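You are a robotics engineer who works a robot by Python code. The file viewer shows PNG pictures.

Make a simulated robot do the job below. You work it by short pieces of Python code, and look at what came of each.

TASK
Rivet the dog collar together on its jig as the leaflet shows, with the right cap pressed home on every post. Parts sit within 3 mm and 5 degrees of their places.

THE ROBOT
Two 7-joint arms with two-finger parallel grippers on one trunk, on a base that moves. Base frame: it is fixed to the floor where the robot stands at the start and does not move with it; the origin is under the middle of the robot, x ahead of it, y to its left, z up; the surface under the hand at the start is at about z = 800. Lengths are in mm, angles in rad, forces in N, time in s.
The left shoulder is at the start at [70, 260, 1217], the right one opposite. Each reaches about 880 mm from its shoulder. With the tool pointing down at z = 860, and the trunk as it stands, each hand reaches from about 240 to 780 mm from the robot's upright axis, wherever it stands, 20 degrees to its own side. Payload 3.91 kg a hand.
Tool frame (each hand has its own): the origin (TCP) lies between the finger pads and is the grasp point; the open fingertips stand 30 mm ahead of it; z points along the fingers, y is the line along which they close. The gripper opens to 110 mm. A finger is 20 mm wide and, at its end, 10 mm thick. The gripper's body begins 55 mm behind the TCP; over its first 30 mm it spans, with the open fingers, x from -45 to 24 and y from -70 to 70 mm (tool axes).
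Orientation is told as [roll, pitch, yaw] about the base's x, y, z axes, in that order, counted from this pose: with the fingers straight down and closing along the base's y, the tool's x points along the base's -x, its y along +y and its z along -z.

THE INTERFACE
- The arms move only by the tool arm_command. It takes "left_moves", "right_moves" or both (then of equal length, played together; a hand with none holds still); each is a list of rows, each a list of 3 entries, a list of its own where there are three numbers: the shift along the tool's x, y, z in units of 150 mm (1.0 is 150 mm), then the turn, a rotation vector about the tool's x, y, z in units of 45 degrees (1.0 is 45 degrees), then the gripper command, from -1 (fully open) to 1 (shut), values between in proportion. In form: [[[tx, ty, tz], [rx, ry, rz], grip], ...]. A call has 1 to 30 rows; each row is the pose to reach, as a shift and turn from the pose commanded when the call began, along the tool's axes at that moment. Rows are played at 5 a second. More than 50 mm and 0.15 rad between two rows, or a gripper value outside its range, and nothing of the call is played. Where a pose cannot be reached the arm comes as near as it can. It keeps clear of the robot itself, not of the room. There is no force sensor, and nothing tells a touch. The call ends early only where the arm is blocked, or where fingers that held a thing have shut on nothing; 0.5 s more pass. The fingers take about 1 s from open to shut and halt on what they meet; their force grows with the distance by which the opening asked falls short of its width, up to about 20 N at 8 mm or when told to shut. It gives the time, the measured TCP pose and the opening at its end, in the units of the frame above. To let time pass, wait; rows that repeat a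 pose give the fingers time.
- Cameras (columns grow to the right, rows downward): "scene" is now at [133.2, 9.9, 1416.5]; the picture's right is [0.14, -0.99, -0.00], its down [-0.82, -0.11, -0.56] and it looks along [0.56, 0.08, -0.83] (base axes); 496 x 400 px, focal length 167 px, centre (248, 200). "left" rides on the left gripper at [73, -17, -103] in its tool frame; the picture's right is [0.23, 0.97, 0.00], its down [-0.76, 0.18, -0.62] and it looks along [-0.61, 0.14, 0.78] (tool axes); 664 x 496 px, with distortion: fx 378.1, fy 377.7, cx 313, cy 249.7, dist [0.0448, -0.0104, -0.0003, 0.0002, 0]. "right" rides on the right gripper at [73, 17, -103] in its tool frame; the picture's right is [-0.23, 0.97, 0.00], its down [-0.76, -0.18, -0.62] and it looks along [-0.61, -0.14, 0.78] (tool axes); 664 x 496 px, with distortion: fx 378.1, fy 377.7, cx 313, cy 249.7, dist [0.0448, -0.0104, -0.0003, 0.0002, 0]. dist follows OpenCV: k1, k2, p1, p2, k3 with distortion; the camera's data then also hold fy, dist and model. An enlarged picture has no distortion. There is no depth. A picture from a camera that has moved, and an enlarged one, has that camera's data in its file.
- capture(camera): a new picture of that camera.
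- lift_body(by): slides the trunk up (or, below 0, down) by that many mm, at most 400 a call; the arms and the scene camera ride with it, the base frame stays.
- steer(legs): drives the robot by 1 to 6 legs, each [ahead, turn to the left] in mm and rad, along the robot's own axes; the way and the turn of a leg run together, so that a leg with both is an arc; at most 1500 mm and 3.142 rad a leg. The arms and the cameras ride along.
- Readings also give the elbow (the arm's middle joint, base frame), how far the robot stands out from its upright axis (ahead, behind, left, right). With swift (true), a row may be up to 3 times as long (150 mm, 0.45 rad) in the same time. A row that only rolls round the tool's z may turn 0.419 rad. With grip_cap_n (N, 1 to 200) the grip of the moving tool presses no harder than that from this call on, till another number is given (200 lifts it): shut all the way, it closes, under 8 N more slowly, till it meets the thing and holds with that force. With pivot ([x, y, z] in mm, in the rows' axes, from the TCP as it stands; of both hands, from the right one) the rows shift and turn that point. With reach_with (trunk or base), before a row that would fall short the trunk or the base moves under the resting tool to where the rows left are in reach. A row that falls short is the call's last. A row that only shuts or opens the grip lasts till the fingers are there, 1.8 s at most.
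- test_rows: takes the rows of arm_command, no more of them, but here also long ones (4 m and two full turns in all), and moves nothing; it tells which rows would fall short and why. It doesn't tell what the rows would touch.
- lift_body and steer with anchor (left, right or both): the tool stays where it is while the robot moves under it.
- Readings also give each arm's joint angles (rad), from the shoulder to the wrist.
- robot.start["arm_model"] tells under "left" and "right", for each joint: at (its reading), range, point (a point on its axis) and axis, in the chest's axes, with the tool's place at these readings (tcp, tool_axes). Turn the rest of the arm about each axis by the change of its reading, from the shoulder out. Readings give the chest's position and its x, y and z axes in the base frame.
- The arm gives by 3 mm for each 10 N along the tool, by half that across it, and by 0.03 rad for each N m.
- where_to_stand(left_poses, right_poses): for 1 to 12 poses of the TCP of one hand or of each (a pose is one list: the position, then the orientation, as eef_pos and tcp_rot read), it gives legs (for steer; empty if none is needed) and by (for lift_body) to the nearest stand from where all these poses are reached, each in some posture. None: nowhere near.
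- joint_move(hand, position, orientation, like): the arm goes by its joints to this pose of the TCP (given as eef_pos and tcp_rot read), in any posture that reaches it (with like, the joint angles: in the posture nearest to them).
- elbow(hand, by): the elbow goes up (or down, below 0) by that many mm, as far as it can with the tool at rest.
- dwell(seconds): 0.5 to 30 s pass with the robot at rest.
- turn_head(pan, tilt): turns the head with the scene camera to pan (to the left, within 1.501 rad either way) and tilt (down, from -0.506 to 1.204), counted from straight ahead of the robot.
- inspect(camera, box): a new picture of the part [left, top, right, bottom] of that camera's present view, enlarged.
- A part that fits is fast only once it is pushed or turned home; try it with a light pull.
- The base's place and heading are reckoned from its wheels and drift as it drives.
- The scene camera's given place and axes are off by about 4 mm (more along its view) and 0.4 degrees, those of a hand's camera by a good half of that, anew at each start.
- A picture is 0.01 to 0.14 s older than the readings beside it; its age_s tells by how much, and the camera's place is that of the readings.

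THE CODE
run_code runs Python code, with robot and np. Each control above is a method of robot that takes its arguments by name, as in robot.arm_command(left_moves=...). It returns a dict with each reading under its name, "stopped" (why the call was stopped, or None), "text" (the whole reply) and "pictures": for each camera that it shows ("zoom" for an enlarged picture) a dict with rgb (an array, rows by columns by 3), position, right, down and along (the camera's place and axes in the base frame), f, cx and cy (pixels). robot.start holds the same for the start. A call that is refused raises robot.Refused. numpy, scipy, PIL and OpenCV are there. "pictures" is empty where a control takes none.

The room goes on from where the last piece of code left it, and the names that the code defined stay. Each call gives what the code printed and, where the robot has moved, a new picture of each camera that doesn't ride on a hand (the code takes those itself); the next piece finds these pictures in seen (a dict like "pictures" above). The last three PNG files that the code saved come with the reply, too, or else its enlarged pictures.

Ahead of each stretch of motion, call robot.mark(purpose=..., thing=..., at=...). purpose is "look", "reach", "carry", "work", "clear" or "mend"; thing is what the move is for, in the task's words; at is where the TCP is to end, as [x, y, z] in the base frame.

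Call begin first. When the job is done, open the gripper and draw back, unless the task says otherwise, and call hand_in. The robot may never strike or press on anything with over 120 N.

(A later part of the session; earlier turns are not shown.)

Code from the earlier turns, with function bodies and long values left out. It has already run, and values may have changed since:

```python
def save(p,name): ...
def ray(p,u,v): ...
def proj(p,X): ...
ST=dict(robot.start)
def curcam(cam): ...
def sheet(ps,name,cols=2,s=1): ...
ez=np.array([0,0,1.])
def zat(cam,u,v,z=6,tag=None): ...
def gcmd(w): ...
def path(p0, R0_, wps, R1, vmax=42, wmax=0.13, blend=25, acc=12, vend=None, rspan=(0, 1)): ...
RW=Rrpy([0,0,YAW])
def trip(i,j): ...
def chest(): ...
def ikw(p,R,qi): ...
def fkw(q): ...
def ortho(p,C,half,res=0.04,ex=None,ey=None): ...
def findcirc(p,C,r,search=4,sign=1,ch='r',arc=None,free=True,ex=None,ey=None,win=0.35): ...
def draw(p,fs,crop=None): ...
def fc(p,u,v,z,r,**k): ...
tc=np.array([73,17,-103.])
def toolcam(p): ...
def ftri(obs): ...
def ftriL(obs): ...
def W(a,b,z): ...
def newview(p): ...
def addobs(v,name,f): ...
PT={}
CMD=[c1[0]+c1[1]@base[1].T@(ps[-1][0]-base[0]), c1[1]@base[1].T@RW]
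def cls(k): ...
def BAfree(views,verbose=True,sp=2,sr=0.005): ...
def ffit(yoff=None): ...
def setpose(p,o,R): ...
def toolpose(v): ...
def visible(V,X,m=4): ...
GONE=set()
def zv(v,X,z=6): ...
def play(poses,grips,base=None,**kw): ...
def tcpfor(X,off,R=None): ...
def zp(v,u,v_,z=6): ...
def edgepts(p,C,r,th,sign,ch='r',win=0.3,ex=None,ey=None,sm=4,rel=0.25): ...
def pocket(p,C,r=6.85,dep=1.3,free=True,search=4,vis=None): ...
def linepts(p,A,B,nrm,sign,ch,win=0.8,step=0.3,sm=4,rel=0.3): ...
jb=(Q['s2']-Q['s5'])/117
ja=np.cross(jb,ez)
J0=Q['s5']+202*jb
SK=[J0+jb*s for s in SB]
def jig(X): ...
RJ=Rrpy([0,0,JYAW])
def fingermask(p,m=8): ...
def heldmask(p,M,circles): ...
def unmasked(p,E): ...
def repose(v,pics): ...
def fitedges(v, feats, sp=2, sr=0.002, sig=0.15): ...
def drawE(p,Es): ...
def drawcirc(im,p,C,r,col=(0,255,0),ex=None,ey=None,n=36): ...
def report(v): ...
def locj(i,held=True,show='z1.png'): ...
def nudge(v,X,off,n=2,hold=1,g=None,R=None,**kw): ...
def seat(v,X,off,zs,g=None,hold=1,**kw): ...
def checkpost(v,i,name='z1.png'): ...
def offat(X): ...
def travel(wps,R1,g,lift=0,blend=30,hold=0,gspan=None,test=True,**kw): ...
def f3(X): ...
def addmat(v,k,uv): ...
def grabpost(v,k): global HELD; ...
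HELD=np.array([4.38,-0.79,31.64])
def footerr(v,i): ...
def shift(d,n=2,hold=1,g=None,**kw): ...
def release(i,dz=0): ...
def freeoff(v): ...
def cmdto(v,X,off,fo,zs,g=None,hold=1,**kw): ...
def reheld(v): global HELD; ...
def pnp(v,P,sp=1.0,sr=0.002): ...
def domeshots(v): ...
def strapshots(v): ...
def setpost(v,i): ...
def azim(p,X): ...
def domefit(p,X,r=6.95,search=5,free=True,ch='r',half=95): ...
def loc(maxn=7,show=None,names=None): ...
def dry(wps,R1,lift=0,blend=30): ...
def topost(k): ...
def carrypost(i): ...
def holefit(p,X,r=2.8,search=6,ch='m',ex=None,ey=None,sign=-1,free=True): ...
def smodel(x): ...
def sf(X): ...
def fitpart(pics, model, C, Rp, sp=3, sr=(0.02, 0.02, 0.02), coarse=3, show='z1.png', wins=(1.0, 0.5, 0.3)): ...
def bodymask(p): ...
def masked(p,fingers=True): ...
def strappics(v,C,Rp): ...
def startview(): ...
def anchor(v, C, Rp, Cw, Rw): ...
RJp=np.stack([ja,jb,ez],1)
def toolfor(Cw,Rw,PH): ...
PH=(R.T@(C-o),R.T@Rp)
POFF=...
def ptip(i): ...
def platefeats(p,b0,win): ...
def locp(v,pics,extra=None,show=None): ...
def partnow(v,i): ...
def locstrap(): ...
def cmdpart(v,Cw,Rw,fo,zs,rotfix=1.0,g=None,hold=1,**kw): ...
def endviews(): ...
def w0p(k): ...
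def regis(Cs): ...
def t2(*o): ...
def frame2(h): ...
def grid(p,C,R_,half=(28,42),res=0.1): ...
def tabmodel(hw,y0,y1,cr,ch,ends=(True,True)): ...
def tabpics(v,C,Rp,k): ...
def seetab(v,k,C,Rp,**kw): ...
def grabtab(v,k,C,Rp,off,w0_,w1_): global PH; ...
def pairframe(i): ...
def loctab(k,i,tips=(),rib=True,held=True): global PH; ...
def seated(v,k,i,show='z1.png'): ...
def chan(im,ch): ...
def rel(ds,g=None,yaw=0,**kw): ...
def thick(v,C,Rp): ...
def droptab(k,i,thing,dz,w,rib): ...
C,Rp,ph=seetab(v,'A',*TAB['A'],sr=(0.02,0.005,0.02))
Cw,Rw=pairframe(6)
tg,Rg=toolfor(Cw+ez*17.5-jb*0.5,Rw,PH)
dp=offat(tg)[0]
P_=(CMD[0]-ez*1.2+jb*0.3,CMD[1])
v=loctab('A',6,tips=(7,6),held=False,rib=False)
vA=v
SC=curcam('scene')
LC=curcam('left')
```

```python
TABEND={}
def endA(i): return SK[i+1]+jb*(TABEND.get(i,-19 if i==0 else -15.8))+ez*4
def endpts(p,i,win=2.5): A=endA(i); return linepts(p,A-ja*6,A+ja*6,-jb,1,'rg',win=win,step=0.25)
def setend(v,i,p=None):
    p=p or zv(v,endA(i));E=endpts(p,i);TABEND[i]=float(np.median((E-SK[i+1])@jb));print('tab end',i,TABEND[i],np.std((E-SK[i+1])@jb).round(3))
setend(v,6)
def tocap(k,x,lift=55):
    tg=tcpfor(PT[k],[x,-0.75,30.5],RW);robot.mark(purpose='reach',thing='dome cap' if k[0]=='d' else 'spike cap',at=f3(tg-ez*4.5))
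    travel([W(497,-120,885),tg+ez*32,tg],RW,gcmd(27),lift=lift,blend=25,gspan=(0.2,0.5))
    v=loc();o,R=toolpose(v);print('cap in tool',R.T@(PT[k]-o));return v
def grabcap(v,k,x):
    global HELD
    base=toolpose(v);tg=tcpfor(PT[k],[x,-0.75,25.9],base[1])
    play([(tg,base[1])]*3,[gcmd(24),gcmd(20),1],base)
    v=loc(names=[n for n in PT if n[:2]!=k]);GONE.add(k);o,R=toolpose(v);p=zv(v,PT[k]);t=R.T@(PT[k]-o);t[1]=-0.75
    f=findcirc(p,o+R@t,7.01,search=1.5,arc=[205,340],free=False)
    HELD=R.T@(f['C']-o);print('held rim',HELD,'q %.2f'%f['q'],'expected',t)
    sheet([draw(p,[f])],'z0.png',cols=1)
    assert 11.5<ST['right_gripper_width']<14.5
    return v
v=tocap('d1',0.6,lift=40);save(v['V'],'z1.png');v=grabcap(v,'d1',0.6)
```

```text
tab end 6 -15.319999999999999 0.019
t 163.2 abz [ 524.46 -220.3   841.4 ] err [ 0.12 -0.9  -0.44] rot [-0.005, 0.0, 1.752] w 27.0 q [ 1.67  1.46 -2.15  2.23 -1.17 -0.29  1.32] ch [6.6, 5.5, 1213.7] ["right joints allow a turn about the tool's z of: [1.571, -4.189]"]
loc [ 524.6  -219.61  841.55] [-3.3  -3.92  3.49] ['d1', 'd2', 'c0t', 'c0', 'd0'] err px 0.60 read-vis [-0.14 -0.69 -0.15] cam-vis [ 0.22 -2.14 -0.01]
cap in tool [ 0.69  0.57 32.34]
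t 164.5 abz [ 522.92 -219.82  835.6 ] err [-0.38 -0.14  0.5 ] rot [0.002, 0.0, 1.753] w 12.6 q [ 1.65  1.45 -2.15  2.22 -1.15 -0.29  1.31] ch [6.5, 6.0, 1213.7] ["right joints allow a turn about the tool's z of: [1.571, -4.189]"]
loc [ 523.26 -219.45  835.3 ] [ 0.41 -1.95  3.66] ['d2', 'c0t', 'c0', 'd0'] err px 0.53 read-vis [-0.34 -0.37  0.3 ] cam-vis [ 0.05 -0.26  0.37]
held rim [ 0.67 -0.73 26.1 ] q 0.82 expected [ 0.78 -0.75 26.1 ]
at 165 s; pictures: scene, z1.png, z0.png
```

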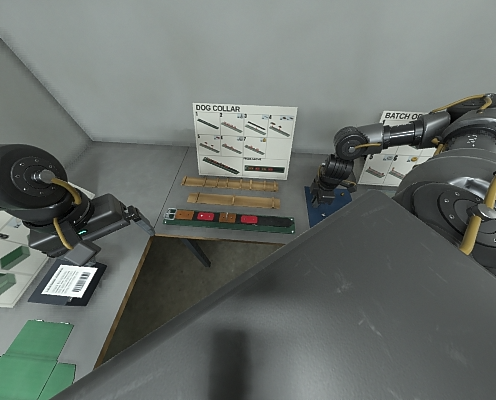

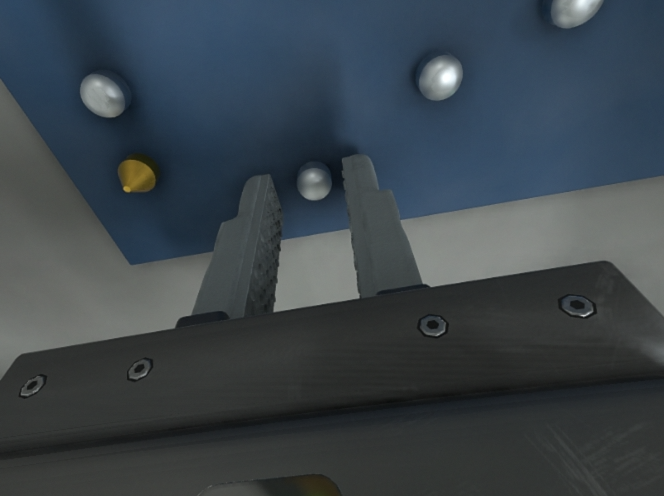

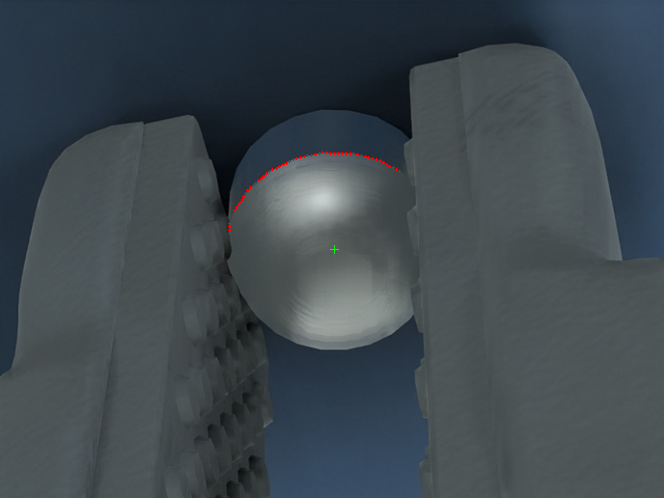

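```python
CAPPED=set()
def capfit(p,X,kind,search=1.2,arc=[205,340]):
    if kind=='d': return findcirc(p,X,7.01,search=search,arc=arc,free=False,ch='b')
    return findcirc(p,X,7.01,search=search,arc=arc,free=False,ch='g')
def loccap(i,kind,held=True):
    global HELD
    v=startview();o,R=toolpose(v);b0=jig(o)[1];i0=i//2*2
    pics=[masked(zv(v,J0+ja*a_+jb*(b0+b_)-ez*15)) for a_,b_ in [(34,-45),(-34,-45),(34,-15),(-34,-15),(-34,25)]]
    usetip=(i==i0 and i+1 not in CAPPED);pl=zv(v,ptip(i+1) if usetip else endA(i0))
    def extra(v):
        repose(v,[pl])
        if usetip:
            f=findcirc(pl,ptip(i+1),1.14,search=3.5,ch='b');assert f['q']>0.6,f['q'];v['tip']=f['C']-ptip(i+1)
            return [('l',np.repeat(f['C'][None],40,0),ptip(i+1),jb)]
        return [('l',endpts(pl,i0,3),endA(i0),jb)]
    for _ in range(2):
        ex_=extra(v)[0];v['ov']=v['ov']-jb*np.median((ex_[1]-ex_[2])@jb);repose(v,pics)
    locp(v,pics,extra);o,R=toolpose(v);repose(v,[pl])
    X=o+R@HELD if held else ptip(i)+ez*1.2;p=zv(v,X);f=capfit(p,X,kind,search=1.5 if held else 3);v['cp']=p;v['cf']=f
    im=draw(p,[f])
    if held:
        t=R.T@(f['C']-o)-tc;T=tc+t*(HELD[0]-tc[0])/t[0];v['rim']=T
        v['e']=(o+R@(T+[0,0,6])-ptip(i))@RJp+[0,0,4.8];print('rim in tool',T,'q %.2f'%f['q'],'| cap bottom - home',v['e'],'tips above tab %.2f'%(jig(o)[2]-37),'nb tip',v.get('tip'))
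        drawcirc(im,p,o+R@(T+[0,0,6]),7.0,n=24)
    else:
        oo,d=ray(p,*f['uv']);t=((ptip(i)-oo)@jb)/(d@jb);v['e']=(oo+d*t-ptip(i))@RJp-[0,0,1.2];print('cap - home (if centred along the strap)',v['e'],'q %.2f'%f['q'])
        drawcirc(im,p,ptip(i)-ez*4.8,7.0,n=24)
    sheet([im,pl],'z1.png');return v
def carrycap(i,kind):
    tg=tcpfor(ptip(i)+ez*(6+5),HELD,RJ);robot.mark(purpose='carry',thing='dome cap' if kind=='d' else 'spike cap',at=f3(tg-ez*7))
    travel([W(497,-120,888),tg+ez*(42 if i<6 else 26),tg],RJ,1,lift=36,blend=22,hold=1)
    return loccap(i,kind)
v=carrycap(0,'d');setend(v,0)
```

```text
t 169.8 abz [426.98 321.01 870.6 ] err [-0.69 -1.55 -1.8 ] rot [-0.003, -0.001, 1.735] w 12.6 q [ 1.63 -0.11 -2.    1.33 -1.16  0.15  2.09] ch [7.7, 7.1, 1216.5] ["right joints allow a turn about the tool's z of: [1.047, -5.411]"]
locj [ 0.1  -1.22 49.86] [ 1.61 -5.48  3.81] n 399 med 0.001 read-vis [0.09 1.24 0.21] cam-vis [-0.3  -0.47 -0.34] cmd-vis [0.79 2.79 2.01]
rim in tool [ 0.67 -0.74 26.13] q 0.74 | cap bottom - home [ 0.39 -1.14 10.72] tips above tab 12.86 nb tip [-0.27 -0.04  0.  ]
tab end 0 -18.899999999999963 0.014
at 170 s; pictures: scene, z1.png
```

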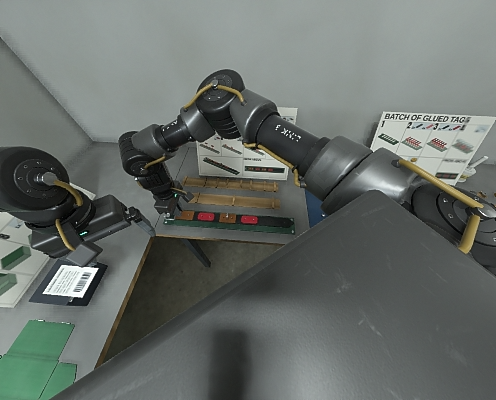

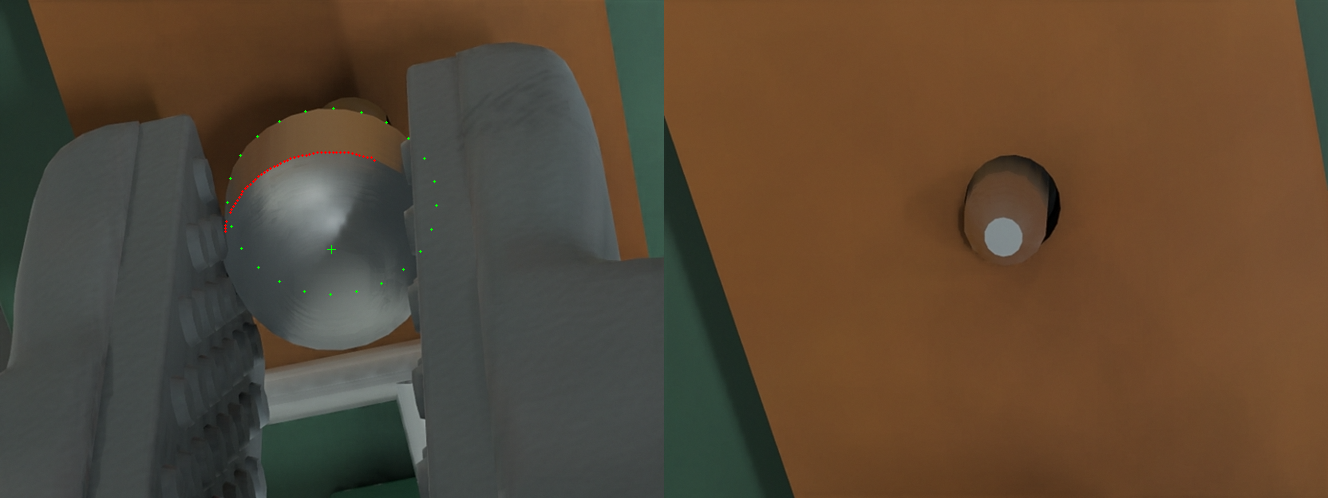

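```python
rel([(-0.55,0.85,-2.3),(-0.55,0.85,-4.7),(-0.55,0.85,-4.7)])
v=loccap(0,'d')
```

```text
t 170.6 abz [427.2  321.68 867.3 ] err [ 0.06 -1.74 -0.4 ] rot [0.001, -0.003, 1.734] w 12.6 q [ 1.62 -0.11 -2.    1.32 -1.16  0.15  2.08] ch [7.7, 7.2, 1216.5] ["right joints allow a turn about the tool's z of: [1.047, -5.411]"]
locj [-0.16 -0.12 44.83] [ 2.19 -3.93  3.67] n 393 med 0.001 read-vis [0.55 0.81 1.93] cam-vis [ 0.18 -0.65  0.16] cmd-vis [0.49 2.55 2.33]
rim in tool [ 0.67 -0.74 26.13] q 0.79 | cap bottom - home [ 0.11 -0.09  5.7 ] tips above tab 7.83 nb tip [-0.25 -0.04  0.  ]
at 171 s; pictures: scene, z1.png
```

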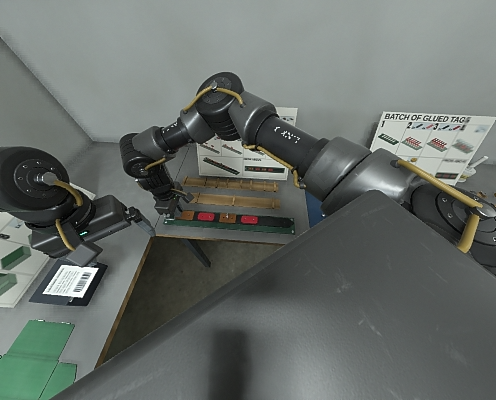

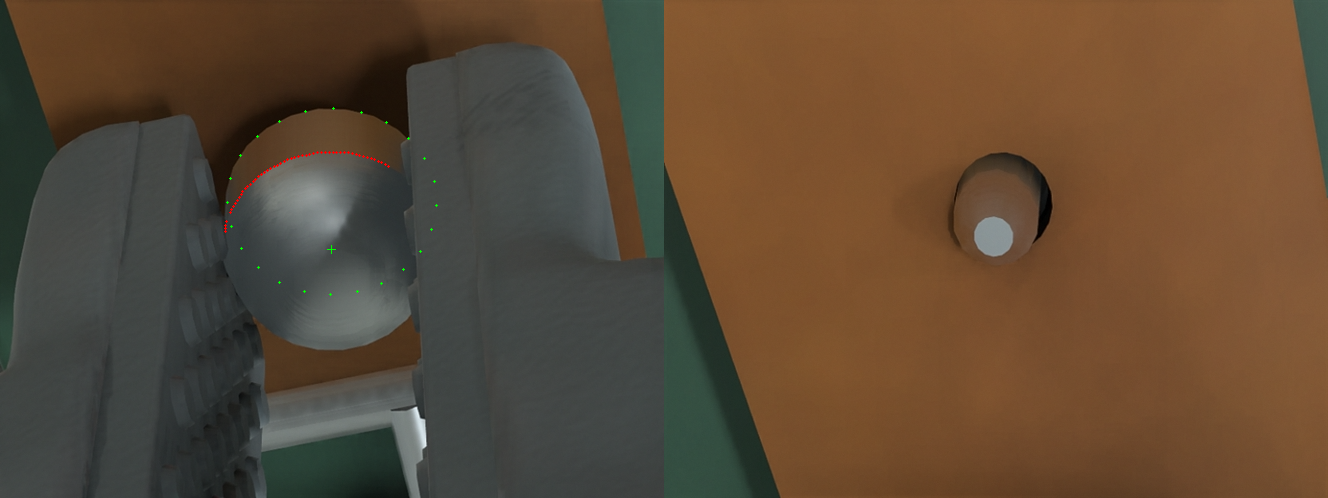

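```python
robot.mark(purpose='work',thing='dome cap',at=f3(tcpfor(ptip(0)+ez*1.2,HELD,RJ)))
rel([(-0.25,0,z) for z in (-1.7,-3.5,-5.3,-7.2)])
v=loccap(0,'d');v['contact']=True
```

```text
t 171.8 abz [425.15 322.15 860.4 ] err [-1.74 -1.28 -0.1 ] rot [-0.001, -0.003, 1.734] w 12.6 q [ 1.61 -0.12 -2.    1.3  -1.15  0.14  2.08] ch [7.3, 6.6, 1216.6] ["right joints allow a turn about the tool's z of: [1.047, -5.411]"]
locj [-1.02  0.26 38.76] [-0.46 -4.7   3.14] n 385 med 0.001 read-vis [-0.64  0.89  1.11] cam-vis [-0.67 -0.56  0.1 ] cmd-vis [1.1  2.16 1.21]
rim in tool [ 0.67 -0.74 26.1 ] q 0.79 | cap bottom - home [-0.67  0.31 -0.34] tips above tab 1.76 nb tip [-0.31 -0.05  0.  ]
at 172 s; pictures: scene, z1.png
```

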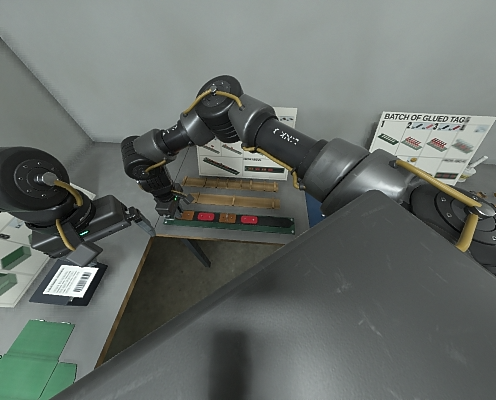

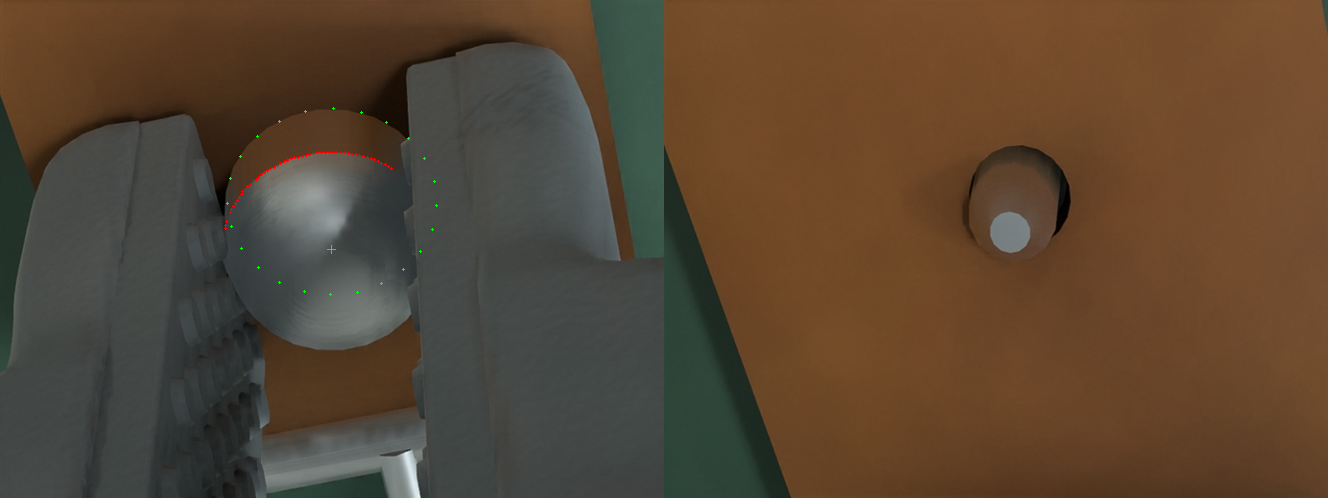

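```python
rel([(0.3,-0.2,z) for z in (-2,-4,-5.5,-5.5)])
v=loccap(0,'d');v['contact']=True;vP=v
LC=curcam('left');lp0=zat('left',*proj(LC,SK[0]+ez*8+jb*15));sheet([lp0],'z2.png',cols=1)
```

```text
t 172.7 abz [426.41 321.82 858.9 ] err [-0.77 -1.4   3.9 ] rot [-0.001, -0.004, 1.734] w 12.6 q [ 1.61 -0.12 -2.01  1.3  -1.15  0.14  2.07] ch [7.3, 5.6, 1216.9] ["right joints allow a turn about the tool's z of: [1.047, -5.411]"]
locj [-0.98  0.47 37.67] [-0.15 -6.21  3.29] n 384 med 0.001 read-vis [0.58 0.34 0.7 ] cam-vis [-0.72  0.92 -0.19] cmd-vis [ 1.35  1.74 -3.2 ]
rim in tool [ 0.67 -0.82 25.25] q 0.74 | cap bottom - home [-0.56  0.57 -0.59] tips above tab 0.67 nb tip [-0.33 -0.05  0.  ]
at 173 s; pictures: scene, z1.png, z2.png
```

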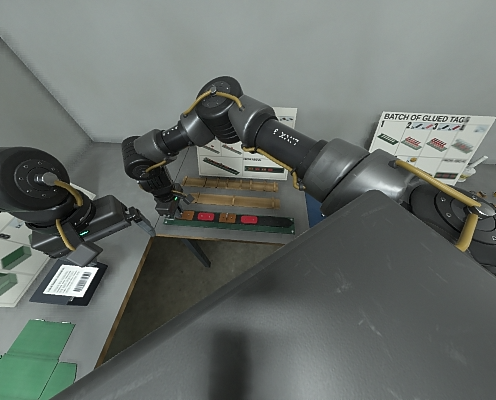

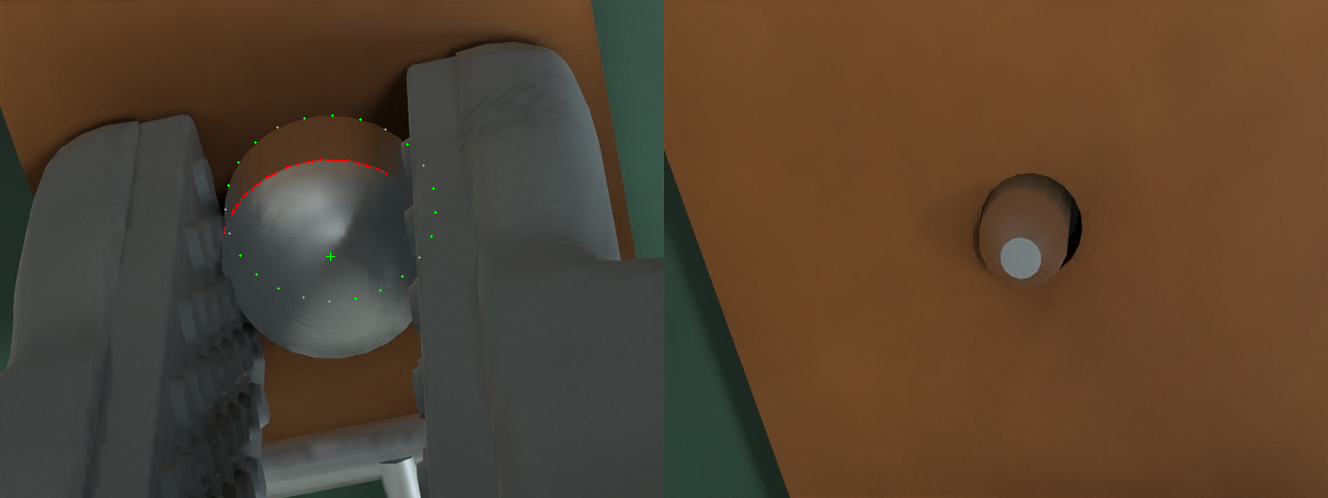

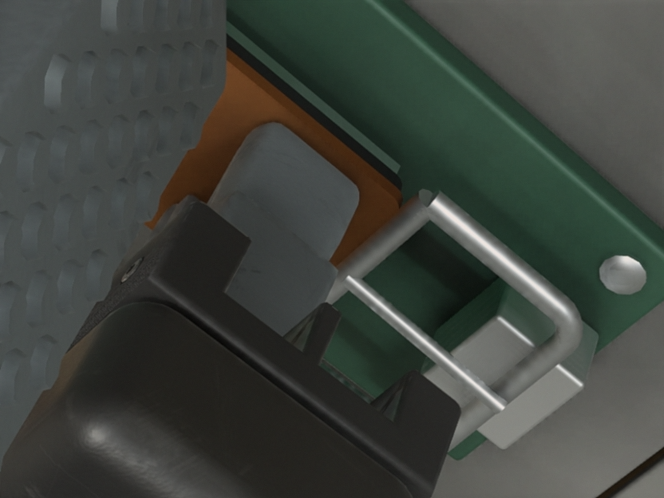

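```python
rel([(0,0,z) for z in (3,5.5,6.7,6.7)])
v=loccap(0,'d');v['contact']=True
LC=curcam('left');lp1=zat('left',*proj(LC,SK[0]+ez*8+jb*15))
def tabz(v,k,i):
    Cw,Rw=pairframe(i);v['pics']=tabpics(v,Cw+ez*7,Rw,k);seated(v,k,i,None)
tabz(v,'K',0)
print(lp0['cx'],lp0['cy'],lp1['cx'],lp1['cy'])
sheet([lp1,np.clip(128+2*(lp1['rgb'].astype(int)-np.roll(lp0['rgb'],(int(round(lp1['cy']-lp0['cy'])),int(round(lp1['cx']-lp0['cx']))),(0,1))),0,255).astype(np.uint8)],'z2.png')
```

```text
t 173.6 abz [427.4  322.25 859.3 ] err [ 0.22 -0.97 -2.4 ] rot [0.0, 0.0, 1.736] w 12.6 q [ 1.61 -0.12 -2.    1.3  -1.15  0.14  2.07] ch [6.9, 6.4, 1216.8] ["right joints allow a turn about the tool's z of: [1.047, -5.411]"]
locj [-0.13  0.63 38.02] [ 1.37 -3.76  3.69] n 386 med 0.000 read-vis [0.71 0.63 0.75] cam-vis [-0.19  0.87  0.16] cmd-vis [0.49 1.6  3.15]
rim in tool [ 0.67 -0.81 25.23] q 0.69 | cap bottom - home [ 0.24  0.65 -0.22] tips above tab 1.02 nb tip [-0.32 -0.05  0.  ]
part fit n 214 med 0.000 [('l', 0.0), ('l', 0.0), ('l', 0.0), ('l', 0.0), ('l', -0.0), ('l', -0.0)]
seated? [-0.31  0.    7.18] [-1.85 -0.   -0.38]
1081.4 484.0 1087.0 495.9
at 174 s; pictures: scene, z1.png, z2.png
```

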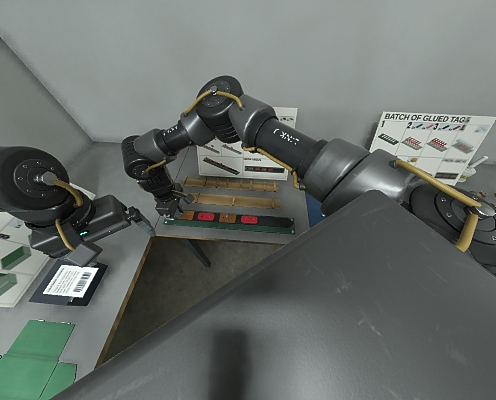

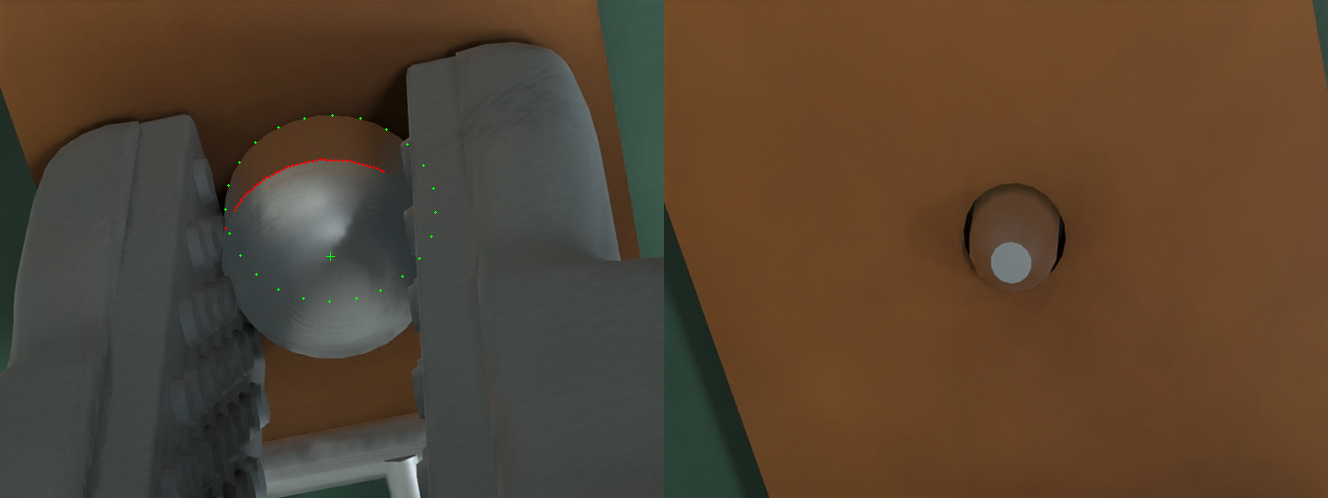

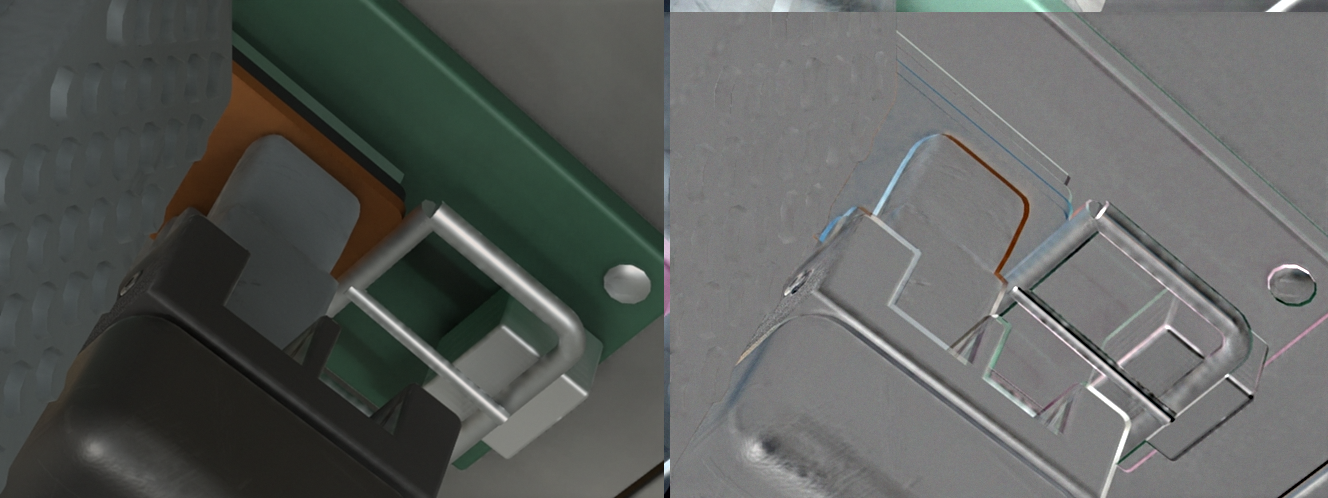

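```python
rel([(-0.2,-0.3,1.3)]*2)
v=loccap(0,'d');v['contact']=True;tabz(v,'K',0)
lp2=zat('left',*proj(LC,SK[0]+ez*8+jb*15))
sheet([lp2,np.clip(128+2*(lp2['rgb'].astype(int)-lp1['rgb']),0,255).astype(np.uint8)],'z2.png')
```

```text
t 174.4 abz [425.74 323.16 860.6 ] err [-1.24  0.24 -2.4 ] rot [-0.002, -0.001, 1.732] w 12.6 q [ 1.61 -0.12 -2.    1.31 -1.16  0.14  2.08] ch [7.3, 6.6, 1216.9] ["right joints allow a turn about the tool's z of: [1.047, -5.411]"]
locj [-0.67  0.48 39.12] [ 0.65 -3.5   3.39] n 385 med 0.001 read-vis [-0.41  1.68  0.95] cam-vis [-1.29  0.79  1.76] cmd-vis [0.83 1.44 3.35]
rim in tool [ 0.67 -0.82 25.23] q 0.69 | cap bottom - home [-0.27  0.5   0.88] tips above tab 2.12 nb tip [-0.3  -0.05  0.  ]
part fit n 216 med 0.000 [('l', 0.0), ('l', -0.0), ('l', 0.0), ('l', -0.0), ('l', 0.0), ('l', 0.0)]
seated? [-0.79 -0.18  8.19] [-0.9  -0.02  0.39]
at 174 s; pictures: scene, z1.png, z2.png
```

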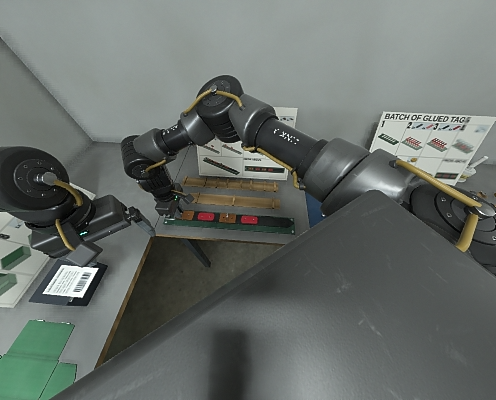

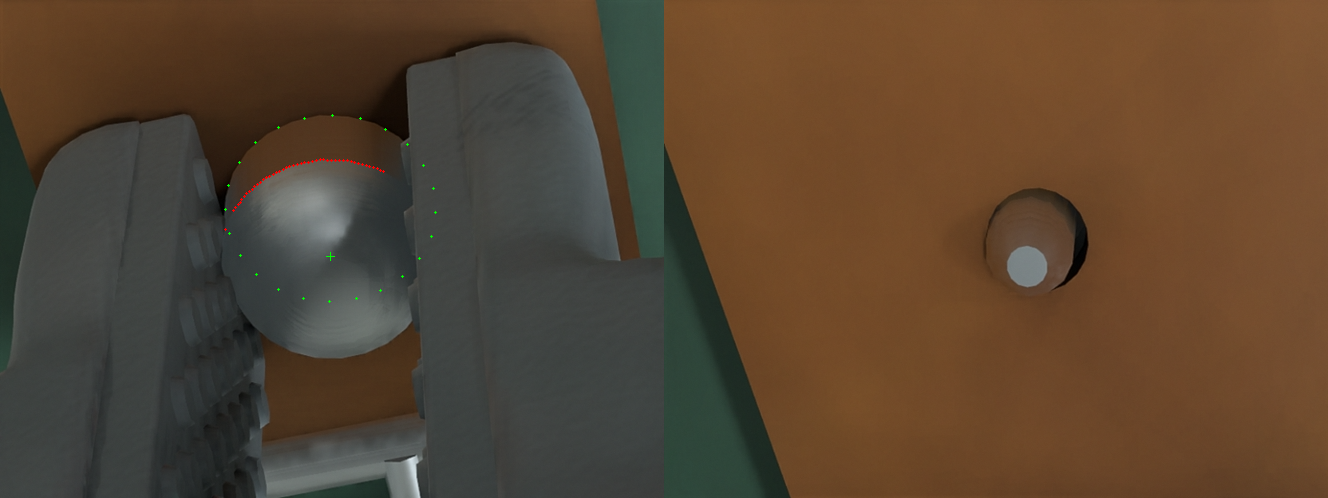

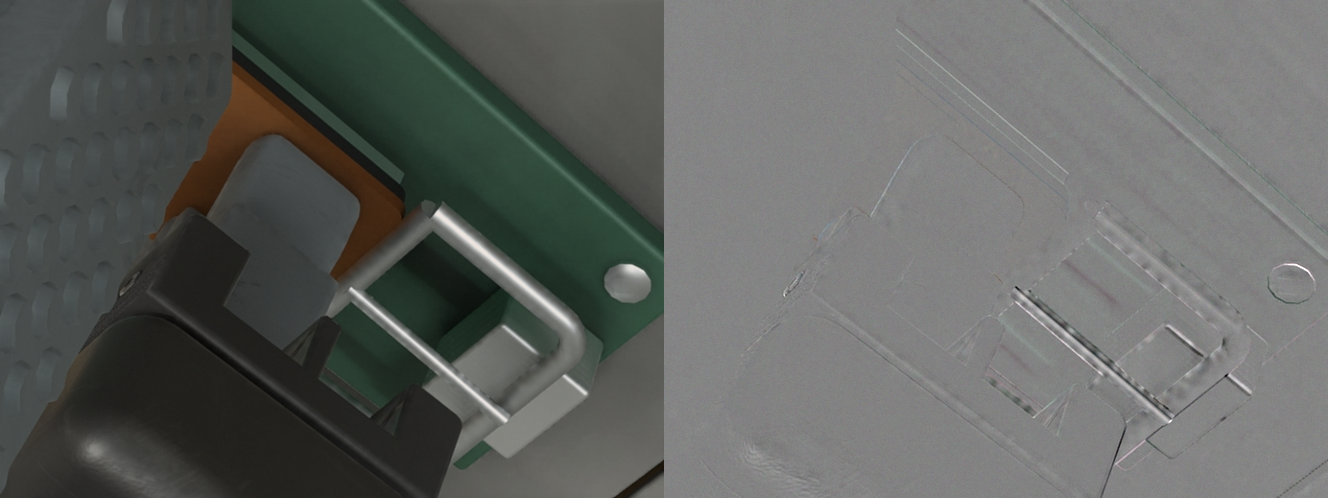

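```python
KOF={0:'K',2:'B',4:'D',6:'A'}
def letcap(v,i,kind):
    i0=i//2*2;robot.mark(purpose='clear',thing='dome cap' if kind=='d' else 'spike cap',at=f3(ptip(i)+ez*75))
    P_=(CMD[0]-ez*(max(v['e'][2],0)+0.6),CMD[1]);play([P_]*3,[1,1,gcmd(27)]);CAPPED.add(i)
    v=loccap(i,kind,held=False);tabz(v,KOF[i0],i0)
    if i==i0:
        setend(v,i0);POFF[i+1]=(POFF[i+1][0]+v['tip']@ja,POFF[i+1][1])
    return v
v=letcap(v,0,'d')
```

```text
t 175.2 abz [426.64 321.98 859.7 ] err [-0.33 -0.94 -1.82] rot [0.0, -0.001, 1.732] w 27.8 q [ 1.61 -0.12 -2.    1.3  -1.16  0.14  2.07] ch [7.1, 6.5, 1216.9] ["right joints allow a turn about the tool's z of: [1.047, -5.411]"]
locj [ 0.06  0.51 37.71] [ 3.78 -4.04  3.41] n 323 med 0.000 read-vis [-0.23  0.48  1.46] cam-vis [-0.75  0.03  0.05] cmd-vis [0.1  1.42 3.28]
cap - home (if centred along the strap) [-0.   -0.    0.62] q 0.97
part fit n 182 med 0.001 [('l', 0.0), ('l', 0.0), ('l', 0.0), ('l', 0.01), ('l', -0.0), ('l', -0.0)]
seated? [-0.42 -0.15  7.08] [-0.28  0.03  0.18]
tab end 0 -18.71999999999995 0.009
at 175 s; pictures: scene, z1.png
```

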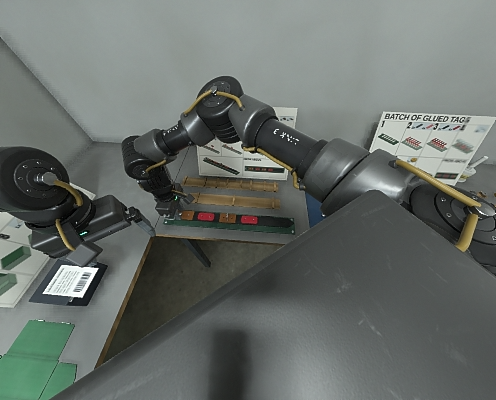

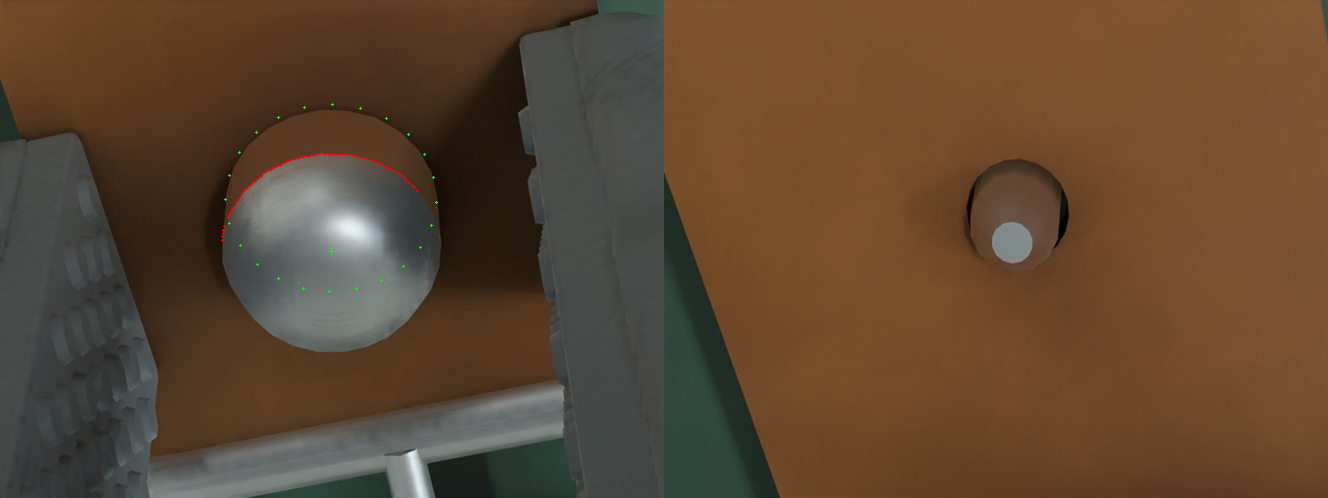

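```python
def centre(v,i,kind):
    e=v['e'].copy()
    if 'tip' in v: e[0]-=v['tip']@ja
    dz=e[2]-5.9;rel([(-0.8*e[0],-0.75*e[1],-dz*f) for f in (0.5,1,1)])
    return loccap(i,kind)
v=tocap('d2',0.6);v=grabcap(v,'d2',0.6);v=carrycap(1,'d');v=centre(v,1,'d')
```

```text
t 180.2 abz [ 473.5  -249.19  840.1 ] err [-0.67 -0.79 -1.04] rot [-0.001, 0.002, 1.75] w 27.8 q [ 1.67  1.58 -2.22  2.36 -1.16 -0.39  1.31] ch [8.5, 5.0, 1216.6] ["right joints allow a turn about the tool's z of: [1.571, -4.189]"]
loc [ 472.97 -247.87  839.22] [ 0.85 -1.46  1.84] ['d2', 'd3', 'd0', 'c0'] err px 0.43 read-vis [ 0.53 -1.31  0.88] cam-vis [-0.06 -0.31  0.39]
cap in tool [ 1.26 -1.49 30.02]
t 181.3 abz [ 474.61 -250.91  834.6 ] err [ 0.91 -2.39 -0.5 ] rot [-0.004, 0.002, 1.752] w 12.9 q [ 1.66  1.58 -2.23  2.35 -1.14 -0.4   1.29] ch [8.6, 4.9, 1216.6] ["right joints allow a turn about the tool's z of: [1.571, -4.189]"]
loc [ 473.25 -249.88  835.34] [-4.28 -2.18  1.38] ['d3', 'd0', 'c0'] err px 0.14 read-vis [ 1.36 -1.03 -0.74] cam-vis [ 0.13 -0.8   0.05]
held rim [-0.83 -0.77 26.14] q 0.84 expected [-0.74 -0.75 26.14]
t 186.2 abz [425.68 288.01 871.9 ] err [-0.89 -1.31 -0.36] rot [-0.005, 0.004, 1.73] w 12.9 q [ 1.65 -0.03 -1.99  1.49 -1.16  0.1   2.17] ch [7.5, 5.6, 1215.2] ["right joints allow a turn about the tool's z of: [0.873, -5.411]"]
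locj [ -1.23 -33.14  49.52] [-2.06  2.4  -0.51] n 409 med 0.001 read-vis [0.74 0.14 1.85] cam-vis [-1.4  -0.79  0.18] cmd-vis [1.63 1.44 2.21]
rim in tool [-0.83 -0.8  26.15] q 0.74 | cap bottom - home [-0.59  0.18 10.37] tips above tab 12.52 nb tip None
t 186.9 abz [425.98 287.96 866.1 ] err [-1.06 -1.21 -1.69] rot [-0.005, 0.004, 1.73] w 12.9 q [ 1.64 -0.04 -1.99  1.48 -1.16  0.1   2.16] ch [7.5, 5.4, 1215.2] ["right joints allow a turn about the tool's z of: [0.873, -5.411]"]
locj [ -0.45 -32.87  44.81] [-1.14  2.73 -0.17] n 402 med 0.001 read-vis [ 0.24 -0.17  0.75] cam-vis [ 0.38 -0.05 -0.59] cmd-vis [1.3  1.04 2.44]
rim in tool [-0.83 -0.79 26.15] q 0.81 | cap bottom - home [0.16 0.44 5.66] tips above tab 7.81 nb tip None
at 187 s; pictures: scene, z0.png, z1.png
```

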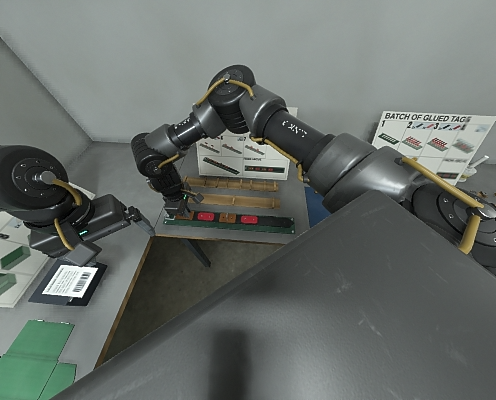

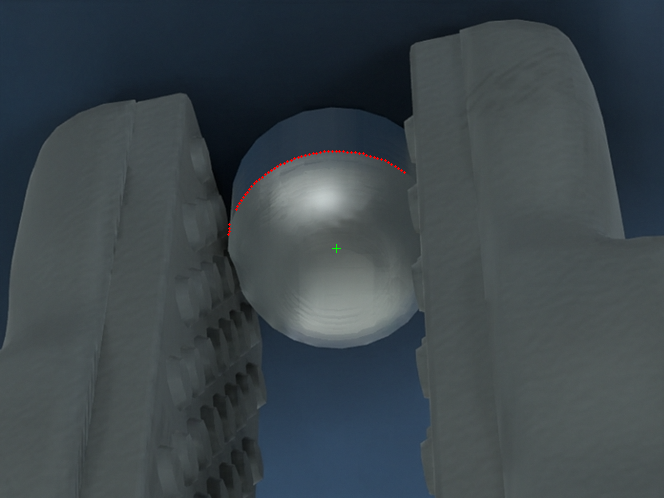

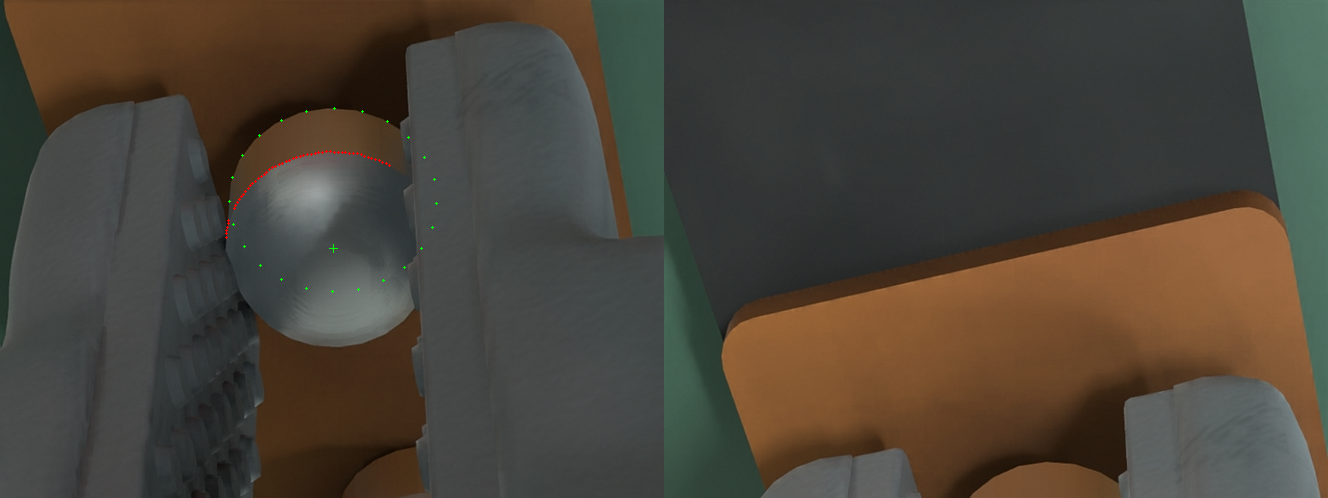

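```python
def presscap(v,i,kind):
    e=v['e'].copy();i0=i//2*2
    if 'tip' in v: e[0]-=v['tip']@ja
    assert np.linalg.norm(e[:2])<1.3 and e[2]>4.6,e
    robot.mark(purpose='work',thing='dome cap' if kind=='d' else 'spike cap',at=f3(tcpfor(ptip(i)+ez*1.2,HELD,RJ)))
    fz=(v['cmd'][0]-toolpose(v)[0])[2];zs=[-(e[2]+1)*f for f in (0.2,0.45,0.72,1)]
    if np.linalg.norm(e[:2])>0.7: zs=[-0.1]+zs
    rel([(-0.75*e[0],-0.7*e[1],z) for z in zs])
    v=loccap(i,kind);v['contact']=True;e=v['e'].copy();assert e[2]<1.0,e
    if 'tip' in v: e[0]-=v['tip']@ja
    rel([(-0.5*e[0],-0.5*e[1],z) for z in (-2.2,-4.4,-6,-6)])
    v=loccap(i,kind);v['contact']=True;tabz(v,KOF[i0],i0);assert v['e'][2]<0.3
    up=(0.5*fz+0.5*2.7+0.4)-(v['cmd'][0]-toolpose(v)[0])[2]+1.45
    rel([(0,0,up*f) for f in (0.45,0.8,1,1)])
    v=loccap(i,kind);v['contact']=True;tabz(v,KOF[i0],i0);return v
v=presscap(v,1,'d')
```

```text
t 187.9 abz [426.91 288.09 860.2 ] err [-0.   -0.77 -0.92] rot [-0.005, 0.004, 1.73] w 12.9 q [ 1.63 -0.04 -2.    1.48 -1.16  0.09  2.15] ch [7.3, 5.4, 1215.2] ["right joints allow a turn about the tool's z of: [0.873, -5.411]"]
locj [  0.05 -33.32  40.02] [-2.01  3.15 -0.17] n 395 med 0.001 read-vis [ 0.69  0.42 -0.35] cam-vis [ 0.03  1.08 -0.47] cmd-vis [0.69 1.2  0.57]
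rim in tool [-0.83 -0.79 26.15] q 0.82 | cap bottom - home [ 0.68 -0.02  0.87] tips above tab 3.02 nb tip None
t 189.0 abz [426.24 286.59 859.3 ] err [-0.34 -2.3   4.18] rot [-0.005, 0.002, 1.73] w 12.9 q [ 1.62 -0.04 -2.    1.47 -1.15  0.09  2.15] ch [5.6, 5.6, 1214.8] ["right joints allow a turn about the tool's z of: [0.873, -5.411]"]
locj [ -0.63 -33.17  37.74] [-3.84 -0.34  0.06] n 392 med 0.002 read-vis [ 0.69 -1.25  1.03] cam-vis [-0.71  0.64 -0.59] cmd-vis [ 1.03  1.05 -3.15]
rim in tool [-0.83 -0.84 25.12] q 0.81 | cap bottom - home [ 0.1   0.24 -0.37] tips above tab 0.74 nb tip None
part fit n 110 med 0.001 [('l', 0.0), ('l', 0.0), ('l', 0.0), ('l', 0.0), ('l', 0.0)]
seated? [-0.38 -0.21  7.16] [-0.38 -0.02  7.62]
t 189.8 abz [427.15 288.25 860.4 ] err [ 0.57 -0.63 -2.29] rot [-0.002, 0.008, 1.732] w 12.8 q [ 1.62 -0.03 -2.    1.47 -1.16  0.09  2.15] ch [7.0, 6.3, 1214.8] ["right joints allow a turn about the tool's z of: [0.873, -5.411]"]
locj [  0.08 -33.3   38.56] [1.49 2.92 0.02] n 394 med 0.001 read-vis [0.89 0.56 1.31] cam-vis [0.54 0.38 0.22] cmd-vis [0.32 1.19 3.6 ]
rim in tool [-0.83 -0.84 25.09] q 0.79 | cap bottom - home [0.64 0.01 0.47] tips above tab 1.56 nb tip None
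part fit n 116 med 0.001 [('l', 0.0), ('l', -0.0), ('l', 0.0), ('l', 0.0), ('l', 0.02), ('l', 0.0)]
seated? [-0.06 -0.39  7.58] [-1.56 -0.06  5.63]
at 190 s; pictures: scene, z1.png
```

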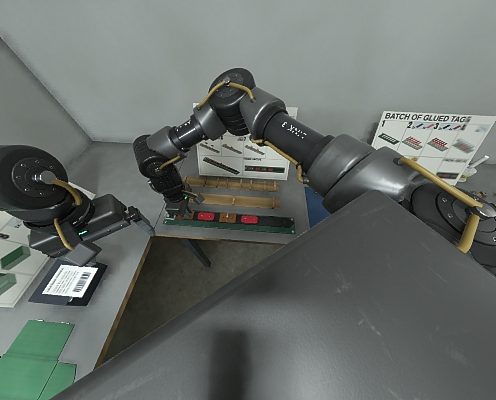

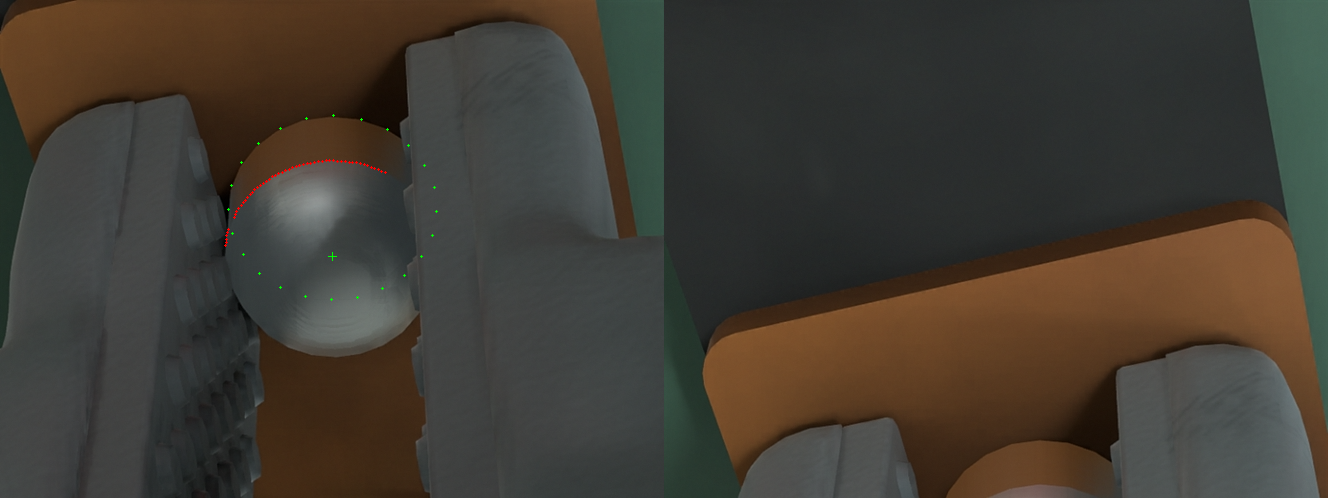

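```python
v=letcap(v,1,'d')
v=tocap('d0',4.2);v=grabcap(v,'d0',4.2);assert HELD[0]>2
v=carrycap(4,'d');save(v['V'],'z2.png')
```

```text
t 191.1 abz [426.33 287.08 860.  ] err [-0.25 -1.8  -1.62] rot [-0.001, 0.003, 1.729] w 26.9 q [ 1.62 -0.03 -2.    1.48 -1.16  0.08  2.15] ch [7.1, 6.2, 1215.0] ["right joints allow a turn about the tool's z of: [0.873, -5.411]"]
locj [  0.08 -34.11  38.23] [ 0.89  0.79 -0.58] n 346 med 0.001 read-vis [0.09 0.2  1.24] cam-vis [ 0.71 -0.65 -0.66] cmd-vis [0.34 2.   2.86]
cap - home (if centred along the strap) [ 0.27 -0.    0.6 ] q 0.99
part fit n 116 med 0.000 [('l', 0.0), ('l', 0.0), ('l', -0.0), ('l', -0.0), ('l', 0.0), ('l', -0.0)]
seated? [-0.15 -0.19  7.03] [-3.8   0.03  6.99]
t 196.2 abz [ 587.17 -266.3   838.1 ] err [ 0.27 -1.91 -3.  ] rot [-0.002, 0.005, 1.748] w 26.9 q [ 1.77  1.51 -2.21  1.96 -1.16 -0.16  1.04] ch [7.6, 5.4, 1213.8] ["right joints allow a turn about the tool's z of: [1.92, -4.014]"]
loc [ 586.1  -265.54  839.01] [ 0.23  3.05 -2.3 ] ['d0', 'c0t', 'c0'] err px 0.32 read-vis [ 1.07 -0.76 -0.91] cam-vis [ 0.12 -0.1   0.72]
cap in tool [ 3.09 -0.84 29.82]
t 197.4 abz [ 585.71 -264.81  834.8 ] err [-0.48 -0.37 -0.29] rot [0.002, 0.006, 1.747] w 13.1 q [ 1.76  1.5  -2.22  1.96 -1.14 -0.16  1.04] ch [7.7, 5.4, 1213.8] ["right joints allow a turn about the tool's z of: [1.92, -4.014]"]
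loc [ 585.44 -264.03  835.78] [ 3.65  2.66 -1.14] ['c0t'] err px 0.01 read-vis [ 0.27 -0.78 -0.98] cam-vis [1.13 0.23 0.4 ]
held rim [ 4.91 -0.81 26.58] q 0.90 expected [ 4.62 -0.75 26.58]
t 201.8 abz [423.64 154.85 871.1 ] err [-0.6  -1.73 -1.47] rot [0.0, 0.008, 1.73] w 13.1 q [ 1.66  0.26 -2.    2.01 -1.18 -0.1   2.36] ch [6.4, 7.0, 1213.5] ["right joints allow a turn about the tool's z of: [0.698, -5.411]"]
locj [  -2.01 -166.31   48.34] [-1.9   3.17 -1.34] n 399 med 0.001 read-vis [2.03 0.1  2.22] cam-vis [-1.51 -0.07  0.09] cmd-vis [2.63 1.83 3.69]
rim in tool [ 4.91 -0.78 26.57] q 0.90 | cap bottom - home [-1.38 -0.67  8.8 ] tips above tab 11.34 nb tip [0.14 0.02 0.  ]
at 202 s; pictures: scene, z0.png, z1.png, z2.png
```

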